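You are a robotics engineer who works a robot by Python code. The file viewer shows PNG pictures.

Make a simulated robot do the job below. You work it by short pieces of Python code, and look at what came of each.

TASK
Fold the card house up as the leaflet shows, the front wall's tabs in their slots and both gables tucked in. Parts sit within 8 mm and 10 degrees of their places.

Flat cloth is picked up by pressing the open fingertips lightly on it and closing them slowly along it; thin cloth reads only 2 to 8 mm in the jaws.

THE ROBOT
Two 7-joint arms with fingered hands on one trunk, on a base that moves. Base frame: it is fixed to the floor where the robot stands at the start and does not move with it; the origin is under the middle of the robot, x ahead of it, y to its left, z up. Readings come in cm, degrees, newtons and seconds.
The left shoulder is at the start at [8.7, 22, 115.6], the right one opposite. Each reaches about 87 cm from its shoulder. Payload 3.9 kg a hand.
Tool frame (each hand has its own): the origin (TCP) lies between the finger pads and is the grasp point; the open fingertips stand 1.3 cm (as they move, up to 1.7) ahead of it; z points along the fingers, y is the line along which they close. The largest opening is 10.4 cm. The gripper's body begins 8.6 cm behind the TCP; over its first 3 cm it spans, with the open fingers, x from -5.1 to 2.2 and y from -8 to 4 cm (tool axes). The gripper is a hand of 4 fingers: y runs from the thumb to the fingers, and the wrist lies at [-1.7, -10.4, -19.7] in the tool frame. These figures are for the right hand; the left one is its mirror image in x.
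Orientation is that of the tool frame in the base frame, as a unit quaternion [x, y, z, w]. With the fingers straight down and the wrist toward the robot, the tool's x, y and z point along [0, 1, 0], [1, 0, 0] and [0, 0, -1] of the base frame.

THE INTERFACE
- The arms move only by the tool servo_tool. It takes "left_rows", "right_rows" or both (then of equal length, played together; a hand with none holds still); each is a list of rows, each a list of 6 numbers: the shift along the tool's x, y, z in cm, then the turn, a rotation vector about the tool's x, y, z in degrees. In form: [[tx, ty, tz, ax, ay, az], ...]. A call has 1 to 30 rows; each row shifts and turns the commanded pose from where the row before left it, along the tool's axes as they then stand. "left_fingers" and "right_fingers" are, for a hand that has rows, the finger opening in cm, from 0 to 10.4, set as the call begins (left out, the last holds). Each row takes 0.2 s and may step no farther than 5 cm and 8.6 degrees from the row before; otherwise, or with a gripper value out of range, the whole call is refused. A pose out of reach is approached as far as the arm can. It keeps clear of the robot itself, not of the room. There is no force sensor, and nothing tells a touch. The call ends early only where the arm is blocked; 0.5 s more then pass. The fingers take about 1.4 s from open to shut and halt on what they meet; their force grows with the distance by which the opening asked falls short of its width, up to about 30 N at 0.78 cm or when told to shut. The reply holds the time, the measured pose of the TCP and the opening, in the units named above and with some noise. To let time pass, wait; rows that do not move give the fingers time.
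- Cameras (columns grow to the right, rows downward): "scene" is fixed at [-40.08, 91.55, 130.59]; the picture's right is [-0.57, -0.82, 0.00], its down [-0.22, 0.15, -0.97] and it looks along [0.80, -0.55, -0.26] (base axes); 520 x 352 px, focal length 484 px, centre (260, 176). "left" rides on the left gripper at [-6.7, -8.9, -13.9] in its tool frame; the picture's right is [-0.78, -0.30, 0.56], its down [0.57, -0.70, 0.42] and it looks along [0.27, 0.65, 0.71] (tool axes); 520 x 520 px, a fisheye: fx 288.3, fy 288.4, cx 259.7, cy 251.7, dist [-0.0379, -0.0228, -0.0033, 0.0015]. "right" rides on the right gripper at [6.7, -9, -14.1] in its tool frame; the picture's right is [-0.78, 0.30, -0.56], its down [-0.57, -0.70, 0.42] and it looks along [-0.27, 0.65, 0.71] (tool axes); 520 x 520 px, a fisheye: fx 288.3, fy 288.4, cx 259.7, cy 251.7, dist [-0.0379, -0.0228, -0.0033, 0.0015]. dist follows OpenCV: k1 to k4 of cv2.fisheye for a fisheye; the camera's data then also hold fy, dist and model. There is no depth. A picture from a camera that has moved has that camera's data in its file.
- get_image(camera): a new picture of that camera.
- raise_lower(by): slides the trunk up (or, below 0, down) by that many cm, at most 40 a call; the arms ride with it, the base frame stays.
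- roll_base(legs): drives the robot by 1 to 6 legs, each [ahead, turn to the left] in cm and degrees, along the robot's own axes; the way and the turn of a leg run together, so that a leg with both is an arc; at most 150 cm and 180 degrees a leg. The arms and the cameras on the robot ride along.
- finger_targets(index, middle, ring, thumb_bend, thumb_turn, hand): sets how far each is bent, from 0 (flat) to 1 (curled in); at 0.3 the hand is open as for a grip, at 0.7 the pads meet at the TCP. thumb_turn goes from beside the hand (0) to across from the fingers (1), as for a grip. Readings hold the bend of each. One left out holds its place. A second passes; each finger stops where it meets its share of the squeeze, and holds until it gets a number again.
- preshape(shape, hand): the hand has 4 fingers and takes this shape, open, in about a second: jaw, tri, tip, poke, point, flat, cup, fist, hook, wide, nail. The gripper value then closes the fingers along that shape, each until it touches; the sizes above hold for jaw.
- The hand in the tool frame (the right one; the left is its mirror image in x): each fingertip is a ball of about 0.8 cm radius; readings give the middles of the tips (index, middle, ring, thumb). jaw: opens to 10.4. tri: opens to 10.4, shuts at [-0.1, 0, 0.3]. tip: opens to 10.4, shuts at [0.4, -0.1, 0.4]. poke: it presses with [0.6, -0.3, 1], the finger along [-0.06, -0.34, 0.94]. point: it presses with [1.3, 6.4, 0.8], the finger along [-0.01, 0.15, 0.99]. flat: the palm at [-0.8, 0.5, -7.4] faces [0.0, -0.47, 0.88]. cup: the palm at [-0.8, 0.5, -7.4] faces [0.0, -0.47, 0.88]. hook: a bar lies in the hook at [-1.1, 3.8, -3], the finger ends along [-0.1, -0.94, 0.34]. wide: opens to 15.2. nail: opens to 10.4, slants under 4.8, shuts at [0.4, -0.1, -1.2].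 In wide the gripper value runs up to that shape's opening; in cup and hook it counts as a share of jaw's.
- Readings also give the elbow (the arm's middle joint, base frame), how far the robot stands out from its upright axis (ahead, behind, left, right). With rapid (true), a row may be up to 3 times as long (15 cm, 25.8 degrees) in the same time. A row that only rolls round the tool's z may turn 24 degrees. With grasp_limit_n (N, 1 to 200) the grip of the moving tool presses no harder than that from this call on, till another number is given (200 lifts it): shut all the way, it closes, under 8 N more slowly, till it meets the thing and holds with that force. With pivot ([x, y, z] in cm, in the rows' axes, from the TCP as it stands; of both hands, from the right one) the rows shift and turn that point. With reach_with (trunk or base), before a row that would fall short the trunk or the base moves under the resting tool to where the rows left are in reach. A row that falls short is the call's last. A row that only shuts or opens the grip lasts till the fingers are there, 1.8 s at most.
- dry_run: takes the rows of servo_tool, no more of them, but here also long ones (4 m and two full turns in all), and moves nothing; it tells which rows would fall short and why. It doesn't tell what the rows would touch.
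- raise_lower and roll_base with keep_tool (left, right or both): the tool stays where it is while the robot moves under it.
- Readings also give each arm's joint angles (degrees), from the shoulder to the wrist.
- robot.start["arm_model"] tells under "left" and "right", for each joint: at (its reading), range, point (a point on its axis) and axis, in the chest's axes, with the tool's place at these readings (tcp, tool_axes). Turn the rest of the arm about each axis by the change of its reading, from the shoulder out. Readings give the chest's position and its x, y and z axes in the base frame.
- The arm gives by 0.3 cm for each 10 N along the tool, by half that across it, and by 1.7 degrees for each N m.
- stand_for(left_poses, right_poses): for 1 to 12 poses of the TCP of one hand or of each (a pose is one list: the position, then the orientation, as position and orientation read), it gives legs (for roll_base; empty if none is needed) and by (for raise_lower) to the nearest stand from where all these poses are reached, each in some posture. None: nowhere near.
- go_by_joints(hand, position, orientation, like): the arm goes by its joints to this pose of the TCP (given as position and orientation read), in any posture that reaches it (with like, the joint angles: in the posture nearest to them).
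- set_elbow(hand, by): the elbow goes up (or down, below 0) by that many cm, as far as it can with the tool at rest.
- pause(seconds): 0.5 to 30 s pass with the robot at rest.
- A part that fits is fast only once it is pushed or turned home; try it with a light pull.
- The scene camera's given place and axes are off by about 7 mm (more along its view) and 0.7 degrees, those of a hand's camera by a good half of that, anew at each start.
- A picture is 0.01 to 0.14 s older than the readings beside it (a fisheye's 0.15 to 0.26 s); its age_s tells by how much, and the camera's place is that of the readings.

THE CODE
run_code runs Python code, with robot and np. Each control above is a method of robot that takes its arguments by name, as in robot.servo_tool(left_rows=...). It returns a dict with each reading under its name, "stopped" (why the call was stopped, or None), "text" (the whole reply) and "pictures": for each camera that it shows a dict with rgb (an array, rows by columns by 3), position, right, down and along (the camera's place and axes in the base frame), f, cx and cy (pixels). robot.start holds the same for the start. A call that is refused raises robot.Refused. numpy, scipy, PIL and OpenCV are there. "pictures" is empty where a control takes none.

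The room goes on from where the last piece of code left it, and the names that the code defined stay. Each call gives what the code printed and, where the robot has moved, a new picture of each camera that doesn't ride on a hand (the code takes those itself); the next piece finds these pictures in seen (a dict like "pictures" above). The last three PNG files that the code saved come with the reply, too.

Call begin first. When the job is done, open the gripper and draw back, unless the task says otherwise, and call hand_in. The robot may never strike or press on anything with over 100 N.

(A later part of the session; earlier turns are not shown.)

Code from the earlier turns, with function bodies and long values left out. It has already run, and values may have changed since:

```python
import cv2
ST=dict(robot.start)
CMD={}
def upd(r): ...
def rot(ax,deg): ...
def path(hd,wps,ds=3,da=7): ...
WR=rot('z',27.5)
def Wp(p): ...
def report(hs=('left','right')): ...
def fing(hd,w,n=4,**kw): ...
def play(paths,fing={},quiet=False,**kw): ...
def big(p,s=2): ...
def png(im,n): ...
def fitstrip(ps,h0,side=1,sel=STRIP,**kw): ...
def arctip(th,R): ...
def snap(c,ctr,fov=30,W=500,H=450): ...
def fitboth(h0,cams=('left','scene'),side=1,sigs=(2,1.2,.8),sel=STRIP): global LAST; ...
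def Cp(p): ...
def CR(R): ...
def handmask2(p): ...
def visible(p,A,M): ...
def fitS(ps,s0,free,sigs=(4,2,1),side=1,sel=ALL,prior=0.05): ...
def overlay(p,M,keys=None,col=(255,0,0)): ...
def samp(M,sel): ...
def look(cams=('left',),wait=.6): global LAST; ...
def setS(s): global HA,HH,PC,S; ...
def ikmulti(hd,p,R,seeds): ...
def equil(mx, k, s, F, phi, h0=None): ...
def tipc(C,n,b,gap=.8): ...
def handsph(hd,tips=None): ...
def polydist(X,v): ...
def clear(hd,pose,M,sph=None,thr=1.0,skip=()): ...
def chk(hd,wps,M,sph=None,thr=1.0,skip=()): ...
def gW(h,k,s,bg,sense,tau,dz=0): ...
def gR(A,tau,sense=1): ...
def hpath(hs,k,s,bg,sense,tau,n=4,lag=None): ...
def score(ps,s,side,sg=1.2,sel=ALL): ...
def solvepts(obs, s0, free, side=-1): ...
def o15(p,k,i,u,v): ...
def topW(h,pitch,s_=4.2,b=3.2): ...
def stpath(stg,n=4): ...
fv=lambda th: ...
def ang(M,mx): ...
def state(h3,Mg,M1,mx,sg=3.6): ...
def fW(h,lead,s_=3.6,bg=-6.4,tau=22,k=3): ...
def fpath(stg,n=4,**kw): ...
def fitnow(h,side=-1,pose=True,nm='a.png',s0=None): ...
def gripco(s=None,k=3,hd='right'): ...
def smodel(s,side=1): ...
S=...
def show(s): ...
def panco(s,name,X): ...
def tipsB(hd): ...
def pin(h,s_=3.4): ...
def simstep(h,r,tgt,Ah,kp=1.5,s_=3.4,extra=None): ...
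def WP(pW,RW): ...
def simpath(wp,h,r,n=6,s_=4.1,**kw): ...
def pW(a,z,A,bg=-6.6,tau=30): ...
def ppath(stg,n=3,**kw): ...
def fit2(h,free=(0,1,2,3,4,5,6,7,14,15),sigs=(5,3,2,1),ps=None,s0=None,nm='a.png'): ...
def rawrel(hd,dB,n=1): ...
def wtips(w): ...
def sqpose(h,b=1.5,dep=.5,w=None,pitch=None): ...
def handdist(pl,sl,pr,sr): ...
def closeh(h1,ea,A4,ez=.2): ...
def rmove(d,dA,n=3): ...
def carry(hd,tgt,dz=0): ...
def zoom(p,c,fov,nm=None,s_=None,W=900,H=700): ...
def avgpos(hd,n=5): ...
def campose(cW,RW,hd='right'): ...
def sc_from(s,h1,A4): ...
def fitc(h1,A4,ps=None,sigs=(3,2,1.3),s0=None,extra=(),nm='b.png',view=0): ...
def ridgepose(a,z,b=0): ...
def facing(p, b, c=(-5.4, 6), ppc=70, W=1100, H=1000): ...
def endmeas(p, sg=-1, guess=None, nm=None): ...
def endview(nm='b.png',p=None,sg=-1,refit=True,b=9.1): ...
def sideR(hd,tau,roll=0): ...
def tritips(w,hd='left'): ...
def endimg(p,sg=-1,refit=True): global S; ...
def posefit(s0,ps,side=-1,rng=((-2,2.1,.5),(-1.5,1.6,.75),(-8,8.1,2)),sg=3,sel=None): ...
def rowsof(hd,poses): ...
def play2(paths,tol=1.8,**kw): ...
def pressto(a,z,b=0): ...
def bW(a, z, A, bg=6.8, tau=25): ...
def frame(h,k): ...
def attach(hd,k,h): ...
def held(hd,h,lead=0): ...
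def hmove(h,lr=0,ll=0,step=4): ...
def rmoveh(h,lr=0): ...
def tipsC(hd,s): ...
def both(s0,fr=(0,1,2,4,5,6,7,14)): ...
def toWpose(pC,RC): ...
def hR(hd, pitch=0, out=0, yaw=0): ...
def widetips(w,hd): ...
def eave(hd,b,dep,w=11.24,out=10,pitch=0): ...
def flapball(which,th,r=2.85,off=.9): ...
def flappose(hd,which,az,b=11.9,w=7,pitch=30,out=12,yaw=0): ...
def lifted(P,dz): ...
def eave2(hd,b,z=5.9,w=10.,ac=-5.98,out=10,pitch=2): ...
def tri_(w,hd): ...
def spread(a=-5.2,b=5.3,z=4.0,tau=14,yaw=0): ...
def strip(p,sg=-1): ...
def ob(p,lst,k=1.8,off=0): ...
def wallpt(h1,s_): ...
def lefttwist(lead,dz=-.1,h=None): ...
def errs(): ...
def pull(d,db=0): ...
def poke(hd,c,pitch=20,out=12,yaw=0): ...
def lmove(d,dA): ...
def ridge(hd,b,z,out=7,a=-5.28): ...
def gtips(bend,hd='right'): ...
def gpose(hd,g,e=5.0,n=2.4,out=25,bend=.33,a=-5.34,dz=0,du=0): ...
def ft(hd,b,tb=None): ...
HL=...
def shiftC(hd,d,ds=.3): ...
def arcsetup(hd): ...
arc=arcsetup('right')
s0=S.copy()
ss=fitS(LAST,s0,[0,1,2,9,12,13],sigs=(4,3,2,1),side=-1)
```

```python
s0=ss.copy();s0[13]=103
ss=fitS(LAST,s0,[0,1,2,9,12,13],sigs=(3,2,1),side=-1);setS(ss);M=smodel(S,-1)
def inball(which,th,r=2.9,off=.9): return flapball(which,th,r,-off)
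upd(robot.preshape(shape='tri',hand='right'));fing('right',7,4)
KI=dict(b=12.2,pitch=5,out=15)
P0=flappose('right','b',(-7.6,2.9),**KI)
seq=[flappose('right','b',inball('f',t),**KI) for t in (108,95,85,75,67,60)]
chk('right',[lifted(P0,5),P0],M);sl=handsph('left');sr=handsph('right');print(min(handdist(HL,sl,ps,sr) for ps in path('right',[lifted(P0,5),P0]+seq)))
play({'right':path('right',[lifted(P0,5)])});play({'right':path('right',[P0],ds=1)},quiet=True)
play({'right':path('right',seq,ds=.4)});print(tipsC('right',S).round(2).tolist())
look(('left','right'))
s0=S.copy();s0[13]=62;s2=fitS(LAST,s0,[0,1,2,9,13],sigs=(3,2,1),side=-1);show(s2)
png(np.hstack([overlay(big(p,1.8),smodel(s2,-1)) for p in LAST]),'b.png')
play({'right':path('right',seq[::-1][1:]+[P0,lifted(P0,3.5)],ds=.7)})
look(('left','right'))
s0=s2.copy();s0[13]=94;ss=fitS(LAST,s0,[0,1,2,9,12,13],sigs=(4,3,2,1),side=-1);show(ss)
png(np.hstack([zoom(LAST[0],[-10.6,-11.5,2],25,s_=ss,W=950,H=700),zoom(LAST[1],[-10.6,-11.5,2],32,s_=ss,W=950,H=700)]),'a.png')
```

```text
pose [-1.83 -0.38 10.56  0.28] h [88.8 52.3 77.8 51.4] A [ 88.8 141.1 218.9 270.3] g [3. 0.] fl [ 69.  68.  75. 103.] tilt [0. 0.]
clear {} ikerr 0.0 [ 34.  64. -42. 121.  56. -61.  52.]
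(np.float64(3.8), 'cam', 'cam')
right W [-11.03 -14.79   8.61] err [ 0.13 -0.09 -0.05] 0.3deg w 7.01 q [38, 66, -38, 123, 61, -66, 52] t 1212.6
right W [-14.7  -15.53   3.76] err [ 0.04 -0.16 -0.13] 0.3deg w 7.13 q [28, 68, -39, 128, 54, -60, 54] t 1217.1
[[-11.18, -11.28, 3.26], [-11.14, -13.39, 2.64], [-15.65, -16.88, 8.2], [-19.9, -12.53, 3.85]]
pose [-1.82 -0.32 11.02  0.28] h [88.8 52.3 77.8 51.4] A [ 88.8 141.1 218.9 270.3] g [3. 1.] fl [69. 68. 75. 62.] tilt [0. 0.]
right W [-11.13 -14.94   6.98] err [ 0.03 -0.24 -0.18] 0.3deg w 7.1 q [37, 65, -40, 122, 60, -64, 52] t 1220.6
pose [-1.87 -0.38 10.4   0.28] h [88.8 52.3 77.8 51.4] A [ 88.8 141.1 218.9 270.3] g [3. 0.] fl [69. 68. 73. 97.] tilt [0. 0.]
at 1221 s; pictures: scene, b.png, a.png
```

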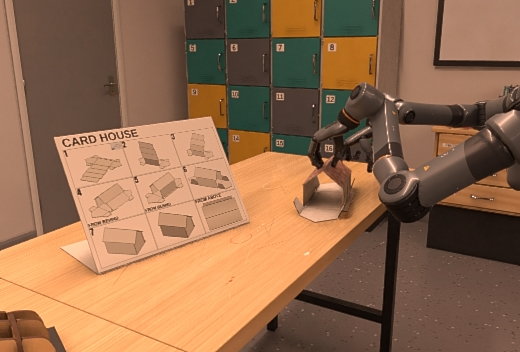

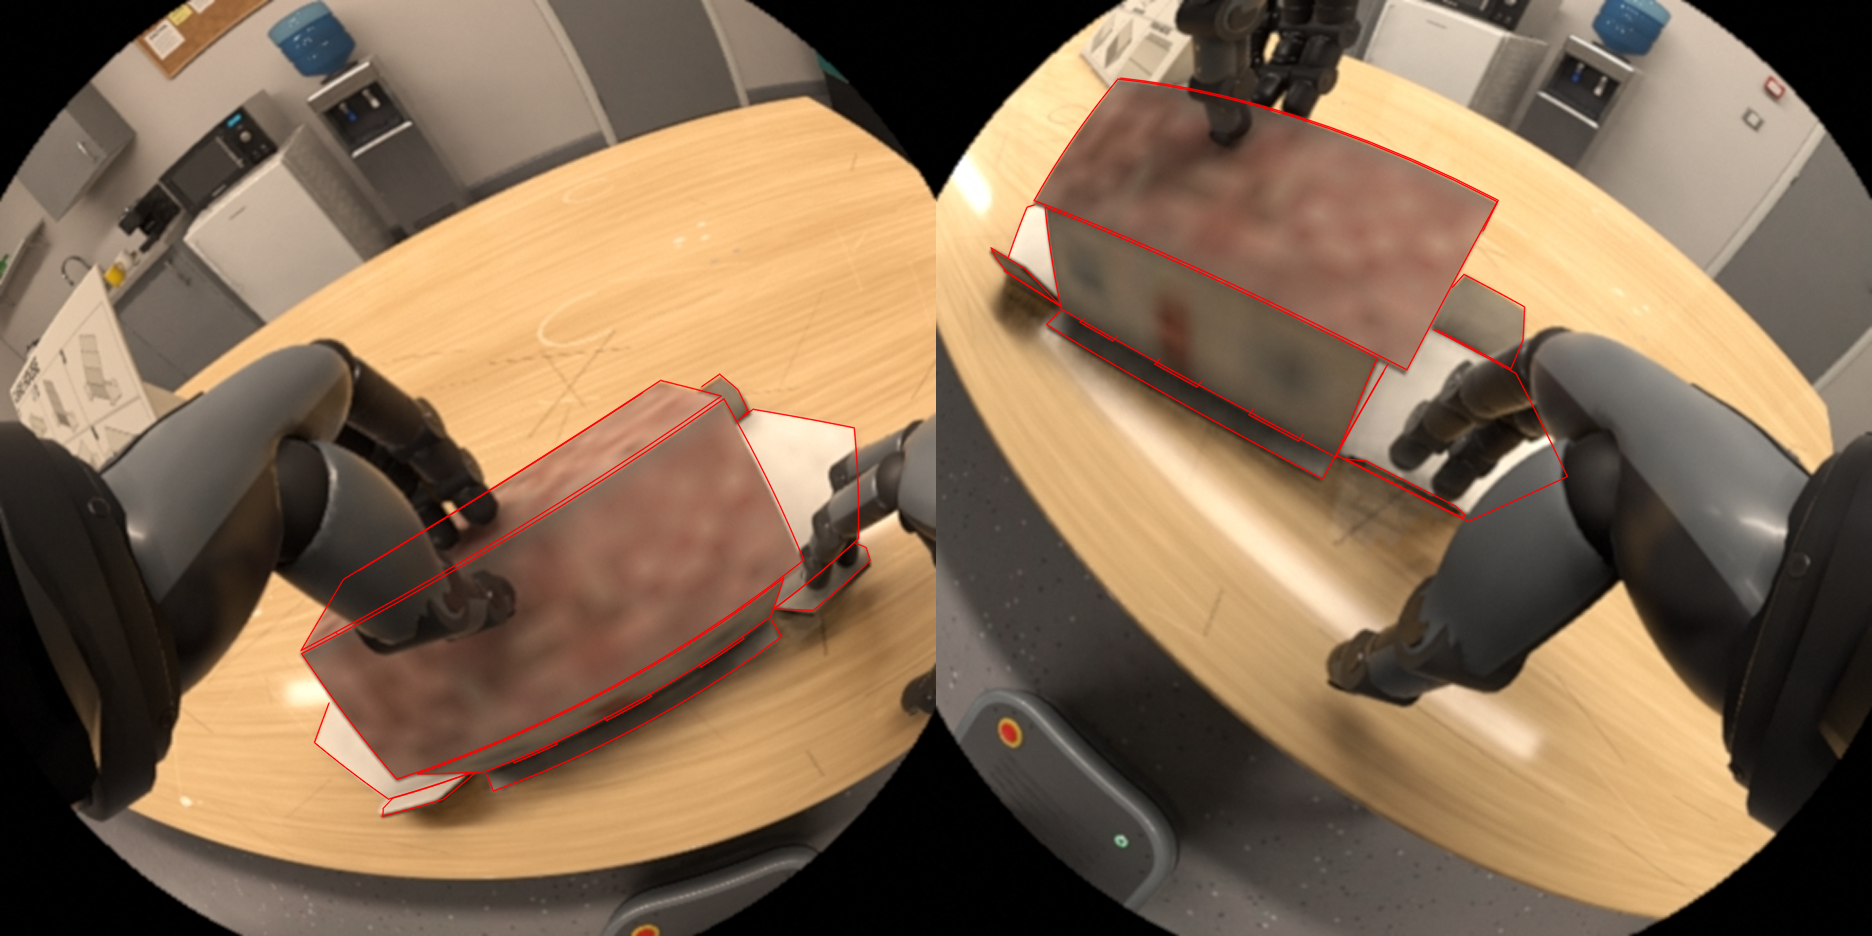

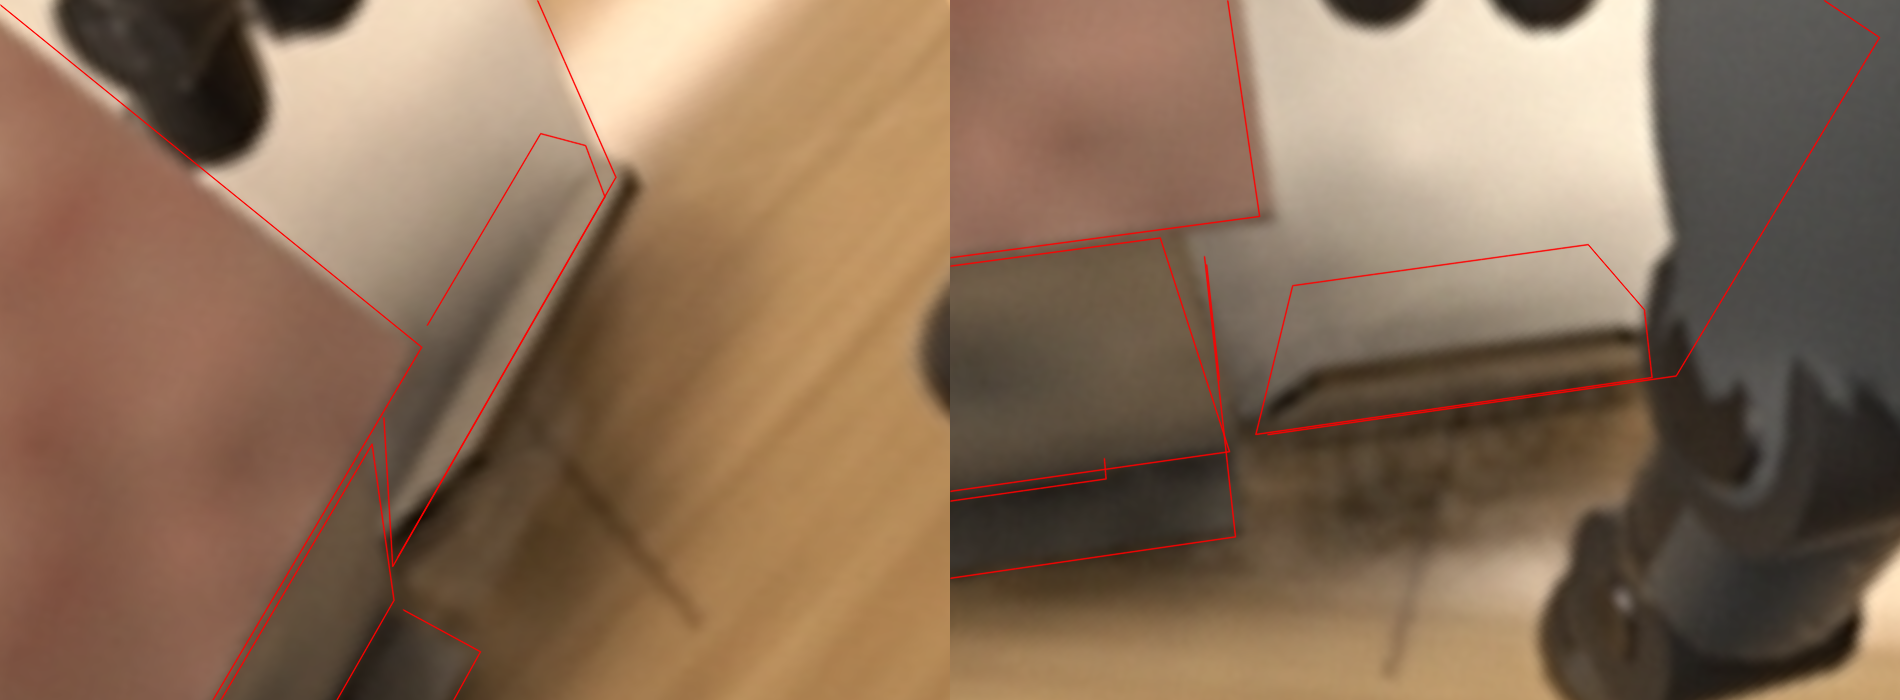

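```python
import inspect
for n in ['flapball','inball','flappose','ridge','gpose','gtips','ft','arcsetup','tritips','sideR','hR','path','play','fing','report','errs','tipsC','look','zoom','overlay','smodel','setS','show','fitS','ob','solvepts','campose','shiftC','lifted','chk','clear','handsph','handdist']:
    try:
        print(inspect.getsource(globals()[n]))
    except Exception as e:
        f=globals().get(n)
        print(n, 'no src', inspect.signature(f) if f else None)
```

```text
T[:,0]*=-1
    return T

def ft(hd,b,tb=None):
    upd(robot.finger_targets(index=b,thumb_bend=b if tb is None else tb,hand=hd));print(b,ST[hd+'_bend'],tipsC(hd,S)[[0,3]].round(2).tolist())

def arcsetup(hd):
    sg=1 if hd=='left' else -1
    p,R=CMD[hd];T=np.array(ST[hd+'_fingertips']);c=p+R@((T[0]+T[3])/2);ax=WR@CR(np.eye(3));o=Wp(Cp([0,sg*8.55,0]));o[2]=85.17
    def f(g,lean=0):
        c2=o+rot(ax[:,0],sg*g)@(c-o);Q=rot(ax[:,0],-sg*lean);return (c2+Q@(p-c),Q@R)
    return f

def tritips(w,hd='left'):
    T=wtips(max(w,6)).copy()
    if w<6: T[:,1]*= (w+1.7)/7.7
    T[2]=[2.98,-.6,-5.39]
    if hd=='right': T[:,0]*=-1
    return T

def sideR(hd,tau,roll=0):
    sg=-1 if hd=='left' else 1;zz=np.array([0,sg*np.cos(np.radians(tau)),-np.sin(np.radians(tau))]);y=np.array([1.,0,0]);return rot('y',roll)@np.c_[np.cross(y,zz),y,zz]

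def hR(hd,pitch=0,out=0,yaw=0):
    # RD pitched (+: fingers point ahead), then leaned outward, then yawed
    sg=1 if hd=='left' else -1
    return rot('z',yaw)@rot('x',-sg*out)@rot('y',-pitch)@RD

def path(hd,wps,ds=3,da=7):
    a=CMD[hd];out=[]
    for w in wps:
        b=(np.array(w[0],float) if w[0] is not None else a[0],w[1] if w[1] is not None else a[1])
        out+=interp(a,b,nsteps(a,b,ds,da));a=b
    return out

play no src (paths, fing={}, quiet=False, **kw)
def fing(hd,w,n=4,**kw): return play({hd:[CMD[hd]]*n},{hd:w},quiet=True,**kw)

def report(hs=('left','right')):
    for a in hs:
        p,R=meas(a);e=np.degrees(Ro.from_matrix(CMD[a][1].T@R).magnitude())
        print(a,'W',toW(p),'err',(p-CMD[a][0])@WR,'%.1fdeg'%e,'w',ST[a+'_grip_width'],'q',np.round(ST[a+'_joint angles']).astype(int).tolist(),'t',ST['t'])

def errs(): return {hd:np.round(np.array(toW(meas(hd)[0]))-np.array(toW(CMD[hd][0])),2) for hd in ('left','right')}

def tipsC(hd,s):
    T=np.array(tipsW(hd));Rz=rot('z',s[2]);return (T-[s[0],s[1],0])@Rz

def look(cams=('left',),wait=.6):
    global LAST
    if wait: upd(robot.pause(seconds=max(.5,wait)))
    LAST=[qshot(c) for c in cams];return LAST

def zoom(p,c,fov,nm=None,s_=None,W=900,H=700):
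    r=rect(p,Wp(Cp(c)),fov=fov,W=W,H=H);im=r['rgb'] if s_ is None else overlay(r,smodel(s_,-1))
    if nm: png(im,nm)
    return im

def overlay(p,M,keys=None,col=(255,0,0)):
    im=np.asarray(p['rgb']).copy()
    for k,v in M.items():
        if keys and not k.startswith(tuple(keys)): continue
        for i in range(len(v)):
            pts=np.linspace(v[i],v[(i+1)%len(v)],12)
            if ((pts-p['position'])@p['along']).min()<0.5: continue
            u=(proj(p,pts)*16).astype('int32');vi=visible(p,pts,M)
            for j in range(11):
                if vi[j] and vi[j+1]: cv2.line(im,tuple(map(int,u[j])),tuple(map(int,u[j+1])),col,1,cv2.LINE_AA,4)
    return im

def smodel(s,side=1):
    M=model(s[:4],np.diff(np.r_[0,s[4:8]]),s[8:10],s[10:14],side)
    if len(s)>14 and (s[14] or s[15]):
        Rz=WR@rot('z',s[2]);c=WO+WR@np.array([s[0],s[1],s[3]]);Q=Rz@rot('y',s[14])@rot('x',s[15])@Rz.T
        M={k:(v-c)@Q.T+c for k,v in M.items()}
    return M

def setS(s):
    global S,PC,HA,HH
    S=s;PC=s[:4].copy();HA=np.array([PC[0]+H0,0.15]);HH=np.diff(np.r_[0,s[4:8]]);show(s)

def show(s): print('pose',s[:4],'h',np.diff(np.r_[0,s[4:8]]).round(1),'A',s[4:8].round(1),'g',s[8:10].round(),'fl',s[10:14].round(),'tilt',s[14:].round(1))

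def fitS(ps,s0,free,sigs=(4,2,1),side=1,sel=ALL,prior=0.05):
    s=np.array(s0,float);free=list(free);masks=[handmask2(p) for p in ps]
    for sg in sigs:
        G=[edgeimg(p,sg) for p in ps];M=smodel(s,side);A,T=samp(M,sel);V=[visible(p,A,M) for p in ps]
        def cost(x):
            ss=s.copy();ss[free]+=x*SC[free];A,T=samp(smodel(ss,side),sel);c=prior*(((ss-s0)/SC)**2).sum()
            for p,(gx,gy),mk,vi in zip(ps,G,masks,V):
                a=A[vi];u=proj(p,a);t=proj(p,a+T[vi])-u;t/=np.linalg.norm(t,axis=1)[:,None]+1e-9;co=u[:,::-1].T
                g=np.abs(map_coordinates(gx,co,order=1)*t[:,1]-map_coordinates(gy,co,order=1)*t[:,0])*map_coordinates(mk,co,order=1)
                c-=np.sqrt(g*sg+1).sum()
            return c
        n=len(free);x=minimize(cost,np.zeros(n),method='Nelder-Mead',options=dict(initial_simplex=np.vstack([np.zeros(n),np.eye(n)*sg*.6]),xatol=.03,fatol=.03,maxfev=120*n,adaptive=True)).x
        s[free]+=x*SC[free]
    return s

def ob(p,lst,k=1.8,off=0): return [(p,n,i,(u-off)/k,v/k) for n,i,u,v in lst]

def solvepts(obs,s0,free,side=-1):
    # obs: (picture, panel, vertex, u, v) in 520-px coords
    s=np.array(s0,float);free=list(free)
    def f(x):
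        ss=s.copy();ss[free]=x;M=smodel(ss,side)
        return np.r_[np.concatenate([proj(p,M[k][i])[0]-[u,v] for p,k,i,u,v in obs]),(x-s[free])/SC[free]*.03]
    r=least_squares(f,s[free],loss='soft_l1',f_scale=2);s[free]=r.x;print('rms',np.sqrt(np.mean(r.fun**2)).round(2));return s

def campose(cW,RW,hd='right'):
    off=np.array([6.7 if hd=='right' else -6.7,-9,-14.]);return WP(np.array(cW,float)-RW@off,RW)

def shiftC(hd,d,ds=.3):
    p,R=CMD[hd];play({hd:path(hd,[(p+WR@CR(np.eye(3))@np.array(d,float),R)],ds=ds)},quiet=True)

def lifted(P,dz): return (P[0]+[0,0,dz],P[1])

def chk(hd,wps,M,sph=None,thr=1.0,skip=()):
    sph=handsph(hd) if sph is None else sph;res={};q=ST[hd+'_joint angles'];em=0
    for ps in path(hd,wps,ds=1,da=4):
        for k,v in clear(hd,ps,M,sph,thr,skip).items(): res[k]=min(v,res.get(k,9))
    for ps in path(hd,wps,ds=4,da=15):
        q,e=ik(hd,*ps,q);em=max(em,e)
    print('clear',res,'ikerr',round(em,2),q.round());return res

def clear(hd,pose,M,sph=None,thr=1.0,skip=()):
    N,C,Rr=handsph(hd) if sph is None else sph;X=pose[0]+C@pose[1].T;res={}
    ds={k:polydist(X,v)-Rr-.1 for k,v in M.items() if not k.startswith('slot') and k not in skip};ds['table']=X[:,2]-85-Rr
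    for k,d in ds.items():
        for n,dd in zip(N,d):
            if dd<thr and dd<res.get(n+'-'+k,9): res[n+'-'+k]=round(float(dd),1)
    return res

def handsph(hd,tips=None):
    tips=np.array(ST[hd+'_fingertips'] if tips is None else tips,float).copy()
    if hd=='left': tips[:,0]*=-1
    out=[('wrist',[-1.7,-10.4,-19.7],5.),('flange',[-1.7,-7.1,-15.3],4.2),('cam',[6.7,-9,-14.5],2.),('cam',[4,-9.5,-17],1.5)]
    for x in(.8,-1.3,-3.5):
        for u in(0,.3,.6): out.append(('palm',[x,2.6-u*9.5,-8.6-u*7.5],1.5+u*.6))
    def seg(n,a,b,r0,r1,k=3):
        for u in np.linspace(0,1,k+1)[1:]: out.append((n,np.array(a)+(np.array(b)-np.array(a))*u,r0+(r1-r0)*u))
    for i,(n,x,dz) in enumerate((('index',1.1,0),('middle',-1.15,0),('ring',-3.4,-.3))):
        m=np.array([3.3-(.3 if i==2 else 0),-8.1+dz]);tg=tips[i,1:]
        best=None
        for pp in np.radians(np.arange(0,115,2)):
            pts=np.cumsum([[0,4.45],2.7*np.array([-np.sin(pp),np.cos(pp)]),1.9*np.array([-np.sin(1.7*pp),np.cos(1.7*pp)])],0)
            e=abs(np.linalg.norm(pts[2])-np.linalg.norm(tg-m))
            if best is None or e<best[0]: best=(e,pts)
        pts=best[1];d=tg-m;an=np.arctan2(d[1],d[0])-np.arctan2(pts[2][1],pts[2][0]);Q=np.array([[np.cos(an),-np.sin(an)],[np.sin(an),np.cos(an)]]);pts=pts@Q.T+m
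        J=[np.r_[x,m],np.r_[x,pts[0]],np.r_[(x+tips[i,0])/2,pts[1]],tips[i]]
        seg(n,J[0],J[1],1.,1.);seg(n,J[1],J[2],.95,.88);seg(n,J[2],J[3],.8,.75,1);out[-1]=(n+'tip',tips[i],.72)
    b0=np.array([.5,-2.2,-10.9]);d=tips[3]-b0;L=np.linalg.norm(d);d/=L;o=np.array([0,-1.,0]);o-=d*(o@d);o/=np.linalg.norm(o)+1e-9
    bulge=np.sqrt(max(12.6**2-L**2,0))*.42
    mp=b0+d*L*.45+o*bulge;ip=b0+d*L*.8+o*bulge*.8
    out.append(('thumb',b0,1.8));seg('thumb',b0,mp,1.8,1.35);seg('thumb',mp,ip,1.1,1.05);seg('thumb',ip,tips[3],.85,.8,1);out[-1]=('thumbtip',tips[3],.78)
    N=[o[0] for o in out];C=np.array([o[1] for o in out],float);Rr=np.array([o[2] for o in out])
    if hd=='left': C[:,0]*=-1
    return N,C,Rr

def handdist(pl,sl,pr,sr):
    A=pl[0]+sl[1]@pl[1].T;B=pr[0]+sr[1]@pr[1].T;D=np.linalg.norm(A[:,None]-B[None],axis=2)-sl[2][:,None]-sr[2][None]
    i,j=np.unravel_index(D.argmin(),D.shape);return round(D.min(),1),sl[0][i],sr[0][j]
at 1221 s; pictures: none, as the robot has not moved
```

```python
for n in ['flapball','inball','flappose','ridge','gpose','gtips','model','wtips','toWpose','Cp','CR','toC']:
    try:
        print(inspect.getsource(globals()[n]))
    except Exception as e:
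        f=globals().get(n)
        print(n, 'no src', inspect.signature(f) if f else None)
ps=look(('right','left','scene'))
report()
png(np.hstack([cv2.resize(ps[0]['rgb'],(900,900),interpolation=cv2.INTER_CUBIC),cv2.resize(ps[1]['rgb'],(900,900),interpolation=cv2.INTER_CUBIC)]),'a')
```

```text
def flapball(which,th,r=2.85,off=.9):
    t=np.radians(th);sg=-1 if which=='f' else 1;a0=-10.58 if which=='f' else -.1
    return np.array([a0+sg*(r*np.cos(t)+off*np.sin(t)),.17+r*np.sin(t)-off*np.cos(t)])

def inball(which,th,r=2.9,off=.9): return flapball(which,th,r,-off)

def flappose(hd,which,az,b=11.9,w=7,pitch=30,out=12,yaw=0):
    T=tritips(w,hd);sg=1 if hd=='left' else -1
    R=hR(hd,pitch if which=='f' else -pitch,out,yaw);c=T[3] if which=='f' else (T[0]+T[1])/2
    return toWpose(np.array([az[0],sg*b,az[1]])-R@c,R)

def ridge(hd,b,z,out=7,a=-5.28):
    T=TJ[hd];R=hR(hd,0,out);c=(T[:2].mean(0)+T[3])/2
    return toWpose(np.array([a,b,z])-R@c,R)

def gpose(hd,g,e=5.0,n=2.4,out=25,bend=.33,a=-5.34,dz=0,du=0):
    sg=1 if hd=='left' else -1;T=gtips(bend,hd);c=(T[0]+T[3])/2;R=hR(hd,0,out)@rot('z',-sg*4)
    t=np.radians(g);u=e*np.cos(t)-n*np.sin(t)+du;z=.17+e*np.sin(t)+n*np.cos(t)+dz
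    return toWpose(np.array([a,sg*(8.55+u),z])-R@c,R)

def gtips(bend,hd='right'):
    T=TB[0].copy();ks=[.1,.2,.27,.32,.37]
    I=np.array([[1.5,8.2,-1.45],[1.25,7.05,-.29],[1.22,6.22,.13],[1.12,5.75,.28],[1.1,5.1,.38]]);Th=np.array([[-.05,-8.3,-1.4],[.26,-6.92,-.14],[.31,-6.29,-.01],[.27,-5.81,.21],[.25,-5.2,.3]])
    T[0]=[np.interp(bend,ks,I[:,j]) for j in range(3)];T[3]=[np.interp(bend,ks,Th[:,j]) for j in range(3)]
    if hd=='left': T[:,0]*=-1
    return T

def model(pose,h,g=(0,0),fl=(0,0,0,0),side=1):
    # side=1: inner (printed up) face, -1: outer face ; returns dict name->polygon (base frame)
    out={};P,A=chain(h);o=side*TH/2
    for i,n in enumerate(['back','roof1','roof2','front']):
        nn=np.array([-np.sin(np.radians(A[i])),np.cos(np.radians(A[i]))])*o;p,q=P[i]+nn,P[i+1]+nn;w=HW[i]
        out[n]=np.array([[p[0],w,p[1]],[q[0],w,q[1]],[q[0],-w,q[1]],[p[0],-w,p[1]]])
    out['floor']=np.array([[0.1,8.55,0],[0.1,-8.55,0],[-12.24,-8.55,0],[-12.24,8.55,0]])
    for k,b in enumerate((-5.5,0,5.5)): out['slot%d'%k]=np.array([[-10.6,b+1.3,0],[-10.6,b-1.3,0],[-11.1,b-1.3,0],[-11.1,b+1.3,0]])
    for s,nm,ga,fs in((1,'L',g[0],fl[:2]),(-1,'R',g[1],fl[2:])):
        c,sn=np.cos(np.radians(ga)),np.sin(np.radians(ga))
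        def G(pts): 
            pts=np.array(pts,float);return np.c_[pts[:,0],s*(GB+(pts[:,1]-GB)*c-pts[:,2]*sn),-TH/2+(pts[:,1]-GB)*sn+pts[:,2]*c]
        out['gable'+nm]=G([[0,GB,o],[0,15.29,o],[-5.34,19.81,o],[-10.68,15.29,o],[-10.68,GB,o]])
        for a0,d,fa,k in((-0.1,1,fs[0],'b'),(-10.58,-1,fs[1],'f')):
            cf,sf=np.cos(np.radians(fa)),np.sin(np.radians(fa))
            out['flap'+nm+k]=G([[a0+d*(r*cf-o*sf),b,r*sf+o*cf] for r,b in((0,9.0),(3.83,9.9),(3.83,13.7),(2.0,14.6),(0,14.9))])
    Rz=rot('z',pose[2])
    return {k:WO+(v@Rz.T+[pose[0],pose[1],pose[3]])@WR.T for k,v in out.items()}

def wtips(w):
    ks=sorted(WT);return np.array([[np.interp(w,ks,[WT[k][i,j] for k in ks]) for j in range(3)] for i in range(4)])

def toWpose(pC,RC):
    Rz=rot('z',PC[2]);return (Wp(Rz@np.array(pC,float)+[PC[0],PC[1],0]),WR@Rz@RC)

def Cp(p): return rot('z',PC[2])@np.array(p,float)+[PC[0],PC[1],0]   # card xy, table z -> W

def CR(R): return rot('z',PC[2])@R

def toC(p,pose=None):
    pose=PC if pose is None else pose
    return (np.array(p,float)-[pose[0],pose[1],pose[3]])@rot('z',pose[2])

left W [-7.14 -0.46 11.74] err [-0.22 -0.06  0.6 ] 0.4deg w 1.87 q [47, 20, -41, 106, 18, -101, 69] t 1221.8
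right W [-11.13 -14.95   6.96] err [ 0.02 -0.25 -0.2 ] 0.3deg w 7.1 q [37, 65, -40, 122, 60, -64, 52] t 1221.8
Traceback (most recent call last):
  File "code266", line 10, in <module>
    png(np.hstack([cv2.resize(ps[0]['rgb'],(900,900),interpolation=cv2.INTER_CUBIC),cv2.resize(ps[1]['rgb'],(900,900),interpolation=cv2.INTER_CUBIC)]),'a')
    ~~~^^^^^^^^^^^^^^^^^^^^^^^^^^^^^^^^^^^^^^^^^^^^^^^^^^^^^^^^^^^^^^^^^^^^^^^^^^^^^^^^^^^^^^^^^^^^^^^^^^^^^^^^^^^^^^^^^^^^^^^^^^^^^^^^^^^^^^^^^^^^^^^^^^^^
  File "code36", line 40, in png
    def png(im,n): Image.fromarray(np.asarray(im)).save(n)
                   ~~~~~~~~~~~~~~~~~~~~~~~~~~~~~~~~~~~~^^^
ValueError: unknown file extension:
at 1222 s; pictures: scene
```

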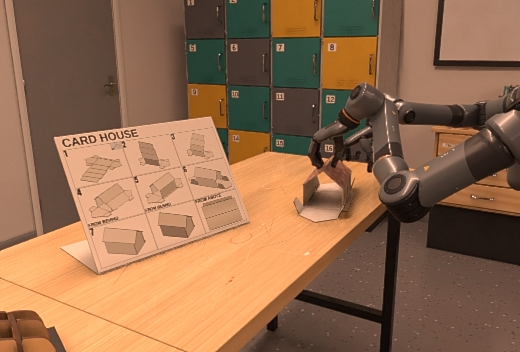

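```python
png(np.hstack([cv2.resize(ps[0]['rgb'],(900,900),interpolation=cv2.INTER_CUBIC),cv2.resize(ps[1]['rgb'],(900,900),interpolation=cv2.INTER_CUBIC)]),'a.png')
png(cv2.resize(ps[2]['rgb'][110:280,50:260],None,fx=6,fy=6,interpolation=cv2.INTER_CUBIC),'b.png')
import os;print(sorted(os.listdir('.'))[:80])
```

```text
['.link', '.mark', '.new', '.shown', 'a.png', 'b.png', 'c.png', 'left.png', 'now.json', 'pics', 'printed.txt', 'right.png', 'scene.png']
at 1222 s; pictures: a.png, b.png
```

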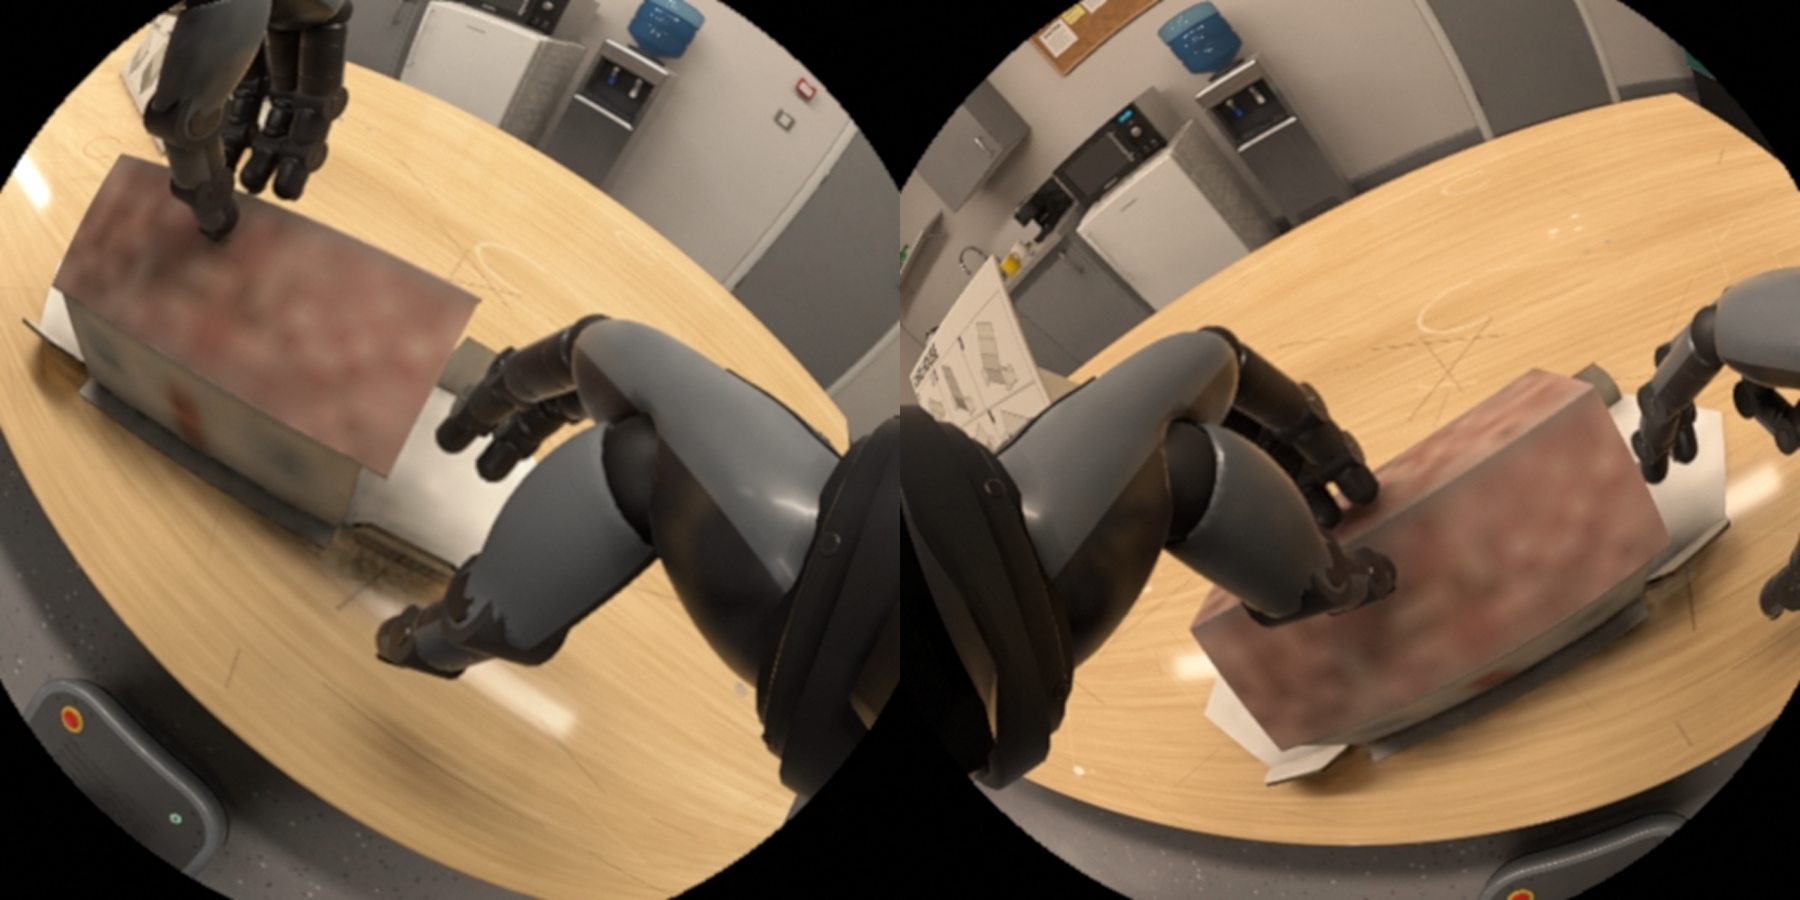

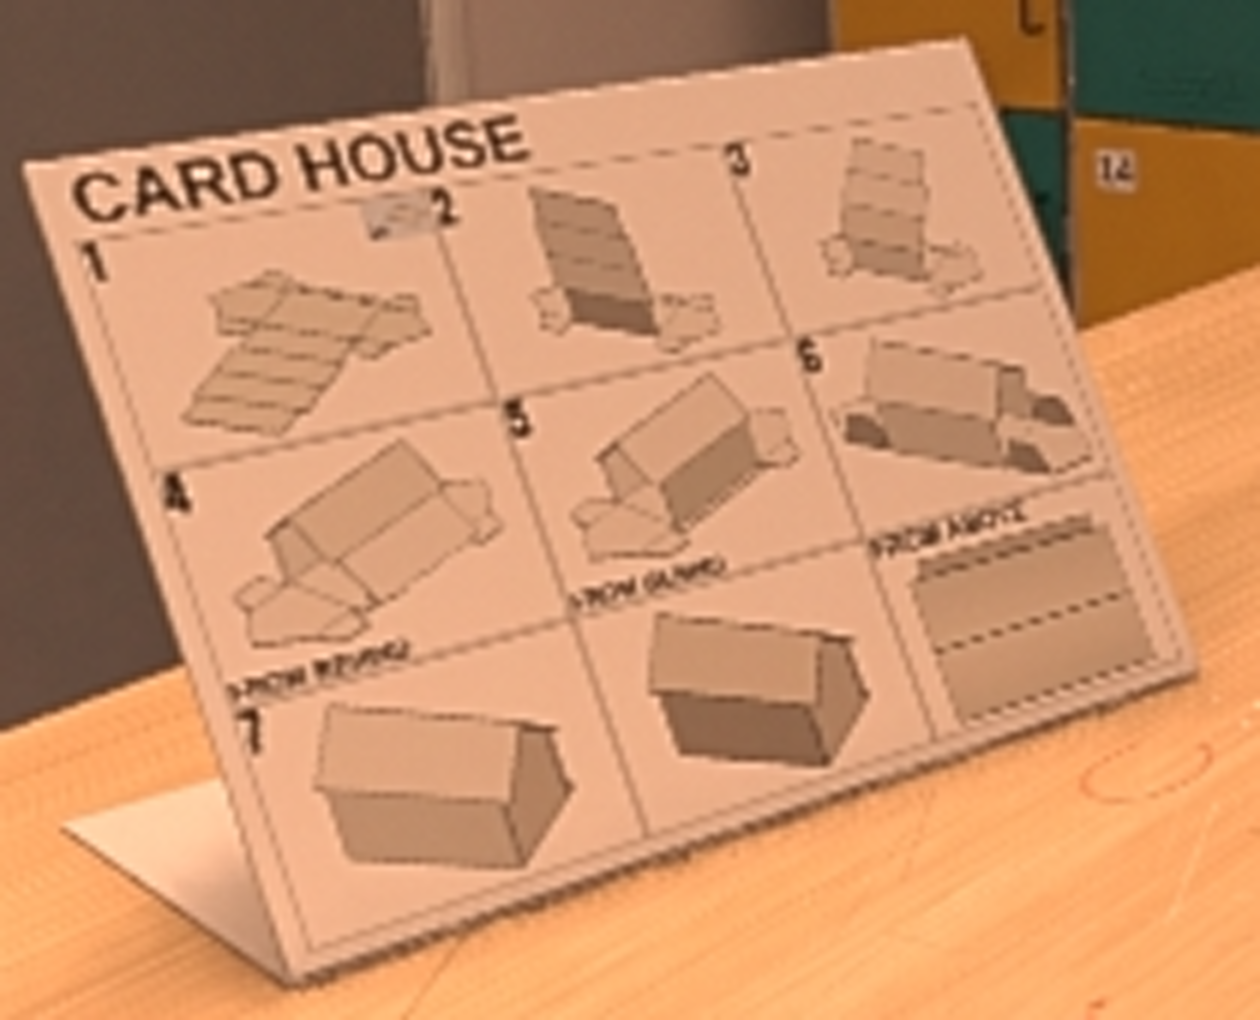

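```python
S[13]=80;S[12]=75;print(S)
M=smodel(S,-1)
hd='right'
wps=[lifted(flappose(hd,'f',flapball('f',66)),2),flappose(hd,'f',flapball('f',66))]+[flappose(hd,'f',flapball('f',t)) for t in (80,95,110,125,135)]
chk(hd,wps,M)
sl=handsph('left');sr=handsph('right')
print([handdist(CMD['left'],sl,w,sr) for w in wps])
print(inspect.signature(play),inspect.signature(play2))
ps=LAST
im=np.hstack([zoom(ps[0],[-10.5,-12,2],35,s_=S),zoom(ps[1],[-10.5,-12,2],25,s_=S)]);png(im,'a.png')
```

```text
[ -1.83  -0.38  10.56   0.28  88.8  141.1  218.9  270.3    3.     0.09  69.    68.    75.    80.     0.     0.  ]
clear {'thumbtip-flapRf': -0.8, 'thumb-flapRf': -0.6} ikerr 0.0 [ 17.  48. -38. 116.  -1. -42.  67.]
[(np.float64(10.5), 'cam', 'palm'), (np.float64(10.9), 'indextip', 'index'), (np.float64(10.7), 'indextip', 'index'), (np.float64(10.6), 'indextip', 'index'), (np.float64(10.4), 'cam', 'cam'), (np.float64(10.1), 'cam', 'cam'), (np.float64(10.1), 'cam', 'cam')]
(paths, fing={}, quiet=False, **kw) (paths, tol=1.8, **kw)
at 1222 s; pictures: a.png
```

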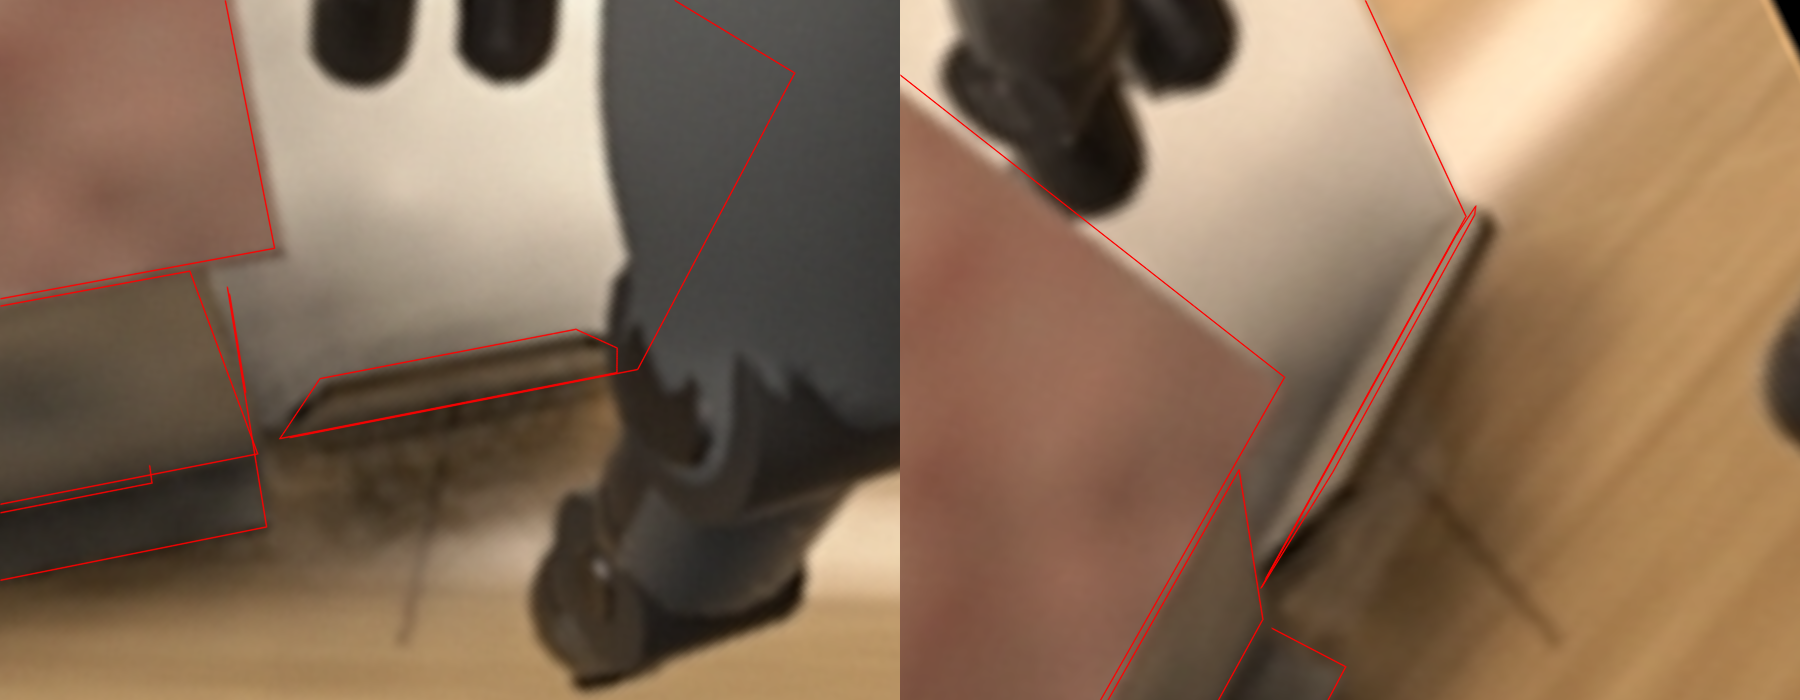

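```python
hd='right'
P0=flappose(hd,'f',flapball('f',62))
play({hd:path(hd,[lifted(P0,2),P0],ds=1.5)},quiet=True)
def sweep(hd,wh,t0,t1,step=6,**k):
    n=int(np.ceil(abs(t1-t0)/step));wps=[flappose(hd,wh,flapball(wh,t),**k) for t in np.linspace(t0,t1,n+1)[1:]]
    play({hd:path(hd,wps,ds=1)},quiet=True)
sweep(hd,'f',62,122)
p1=look(('right','left'),1.0);report();print(tipsC(hd,S).round(2))
sweep(hd,'f',122,66)
p2=look(('right','left'),1.0)
s1=S.copy();s1[13]=122;s2=S.copy();s2[13]=90
c=[-10.5,-12,2]
im=np.vstack([np.hstack([zoom(p[0],c,35,s_=s,H=600),zoom(p[1],c,25,s_=s,H=600)]) for p,s in ((p1,s1),(p2,s2))]);png(im,'a.png')
```

```text
left W [-7.11 -0.47 11.76] err [-0.19 -0.07  0.62] 0.5deg w 1.92 q [47, 20, -41, 106, 17, -101, 69] t 1227.4
right W [ -5.45 -13.83   5.25] err [ 0.18 -0.11 -0.17] 0.3deg w 6.86 q [17, 51, -39, 117, -1, -42, 70] t 1227.4
[[ -2.07 -11.85   7.19]
 [ -2.08 -13.97   6.8 ]
 [ -9.28 -16.44   8.86]
 [ -9.57 -12.1    2.91]]
at 1231 s; pictures: scene, a.png
```

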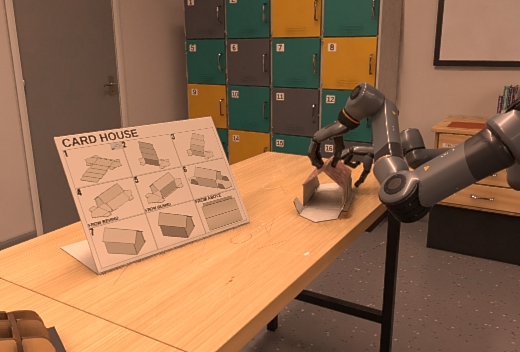

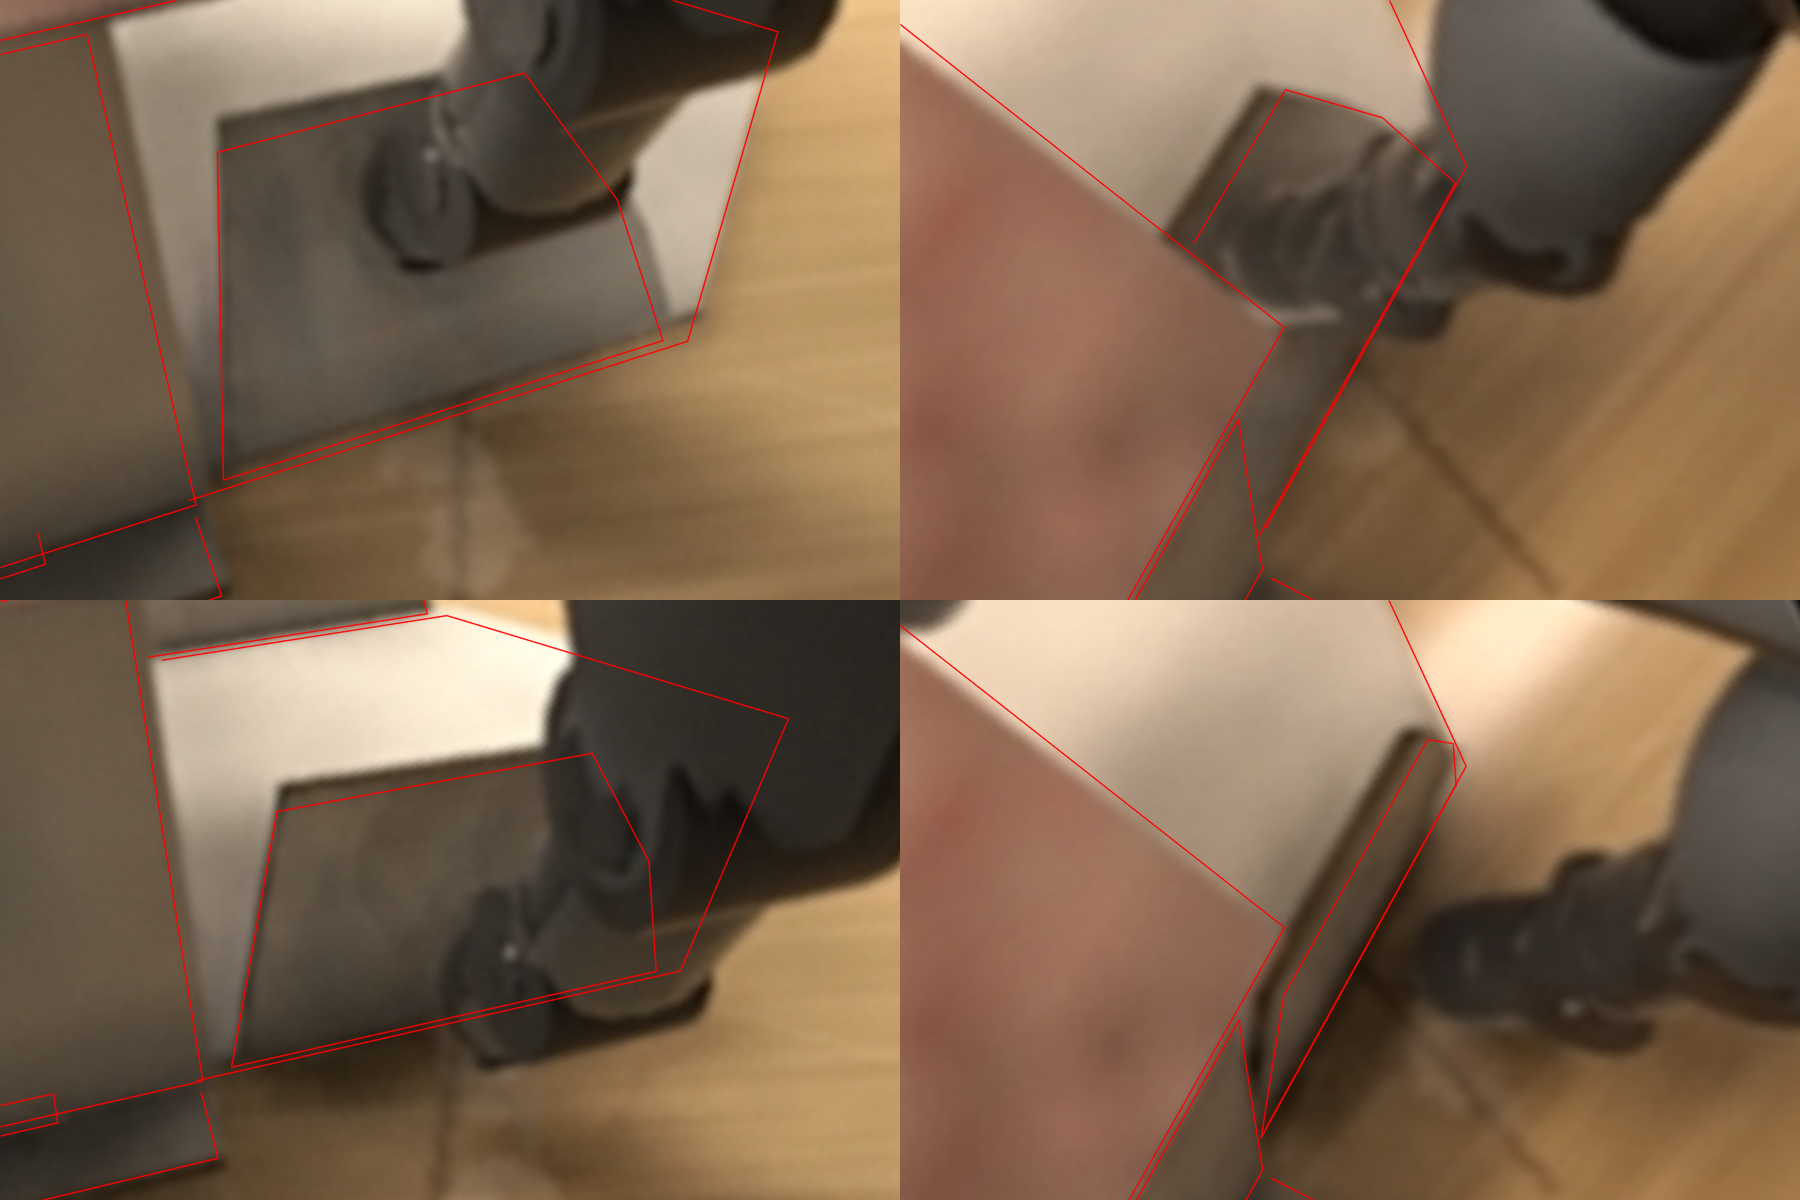

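```python
p3=look(('right','left'),20)
s2[13]=93
im=np.vstack([np.hstack([zoom(p[0],c,35,s_=s,H=600),zoom(p[1],c,25,s_=s,H=600)]) for p,s in ((p2,s2),(p3,s2))]);png(im,'a.png')
```

```text
at 1251 s; pictures: scene, a.png
```

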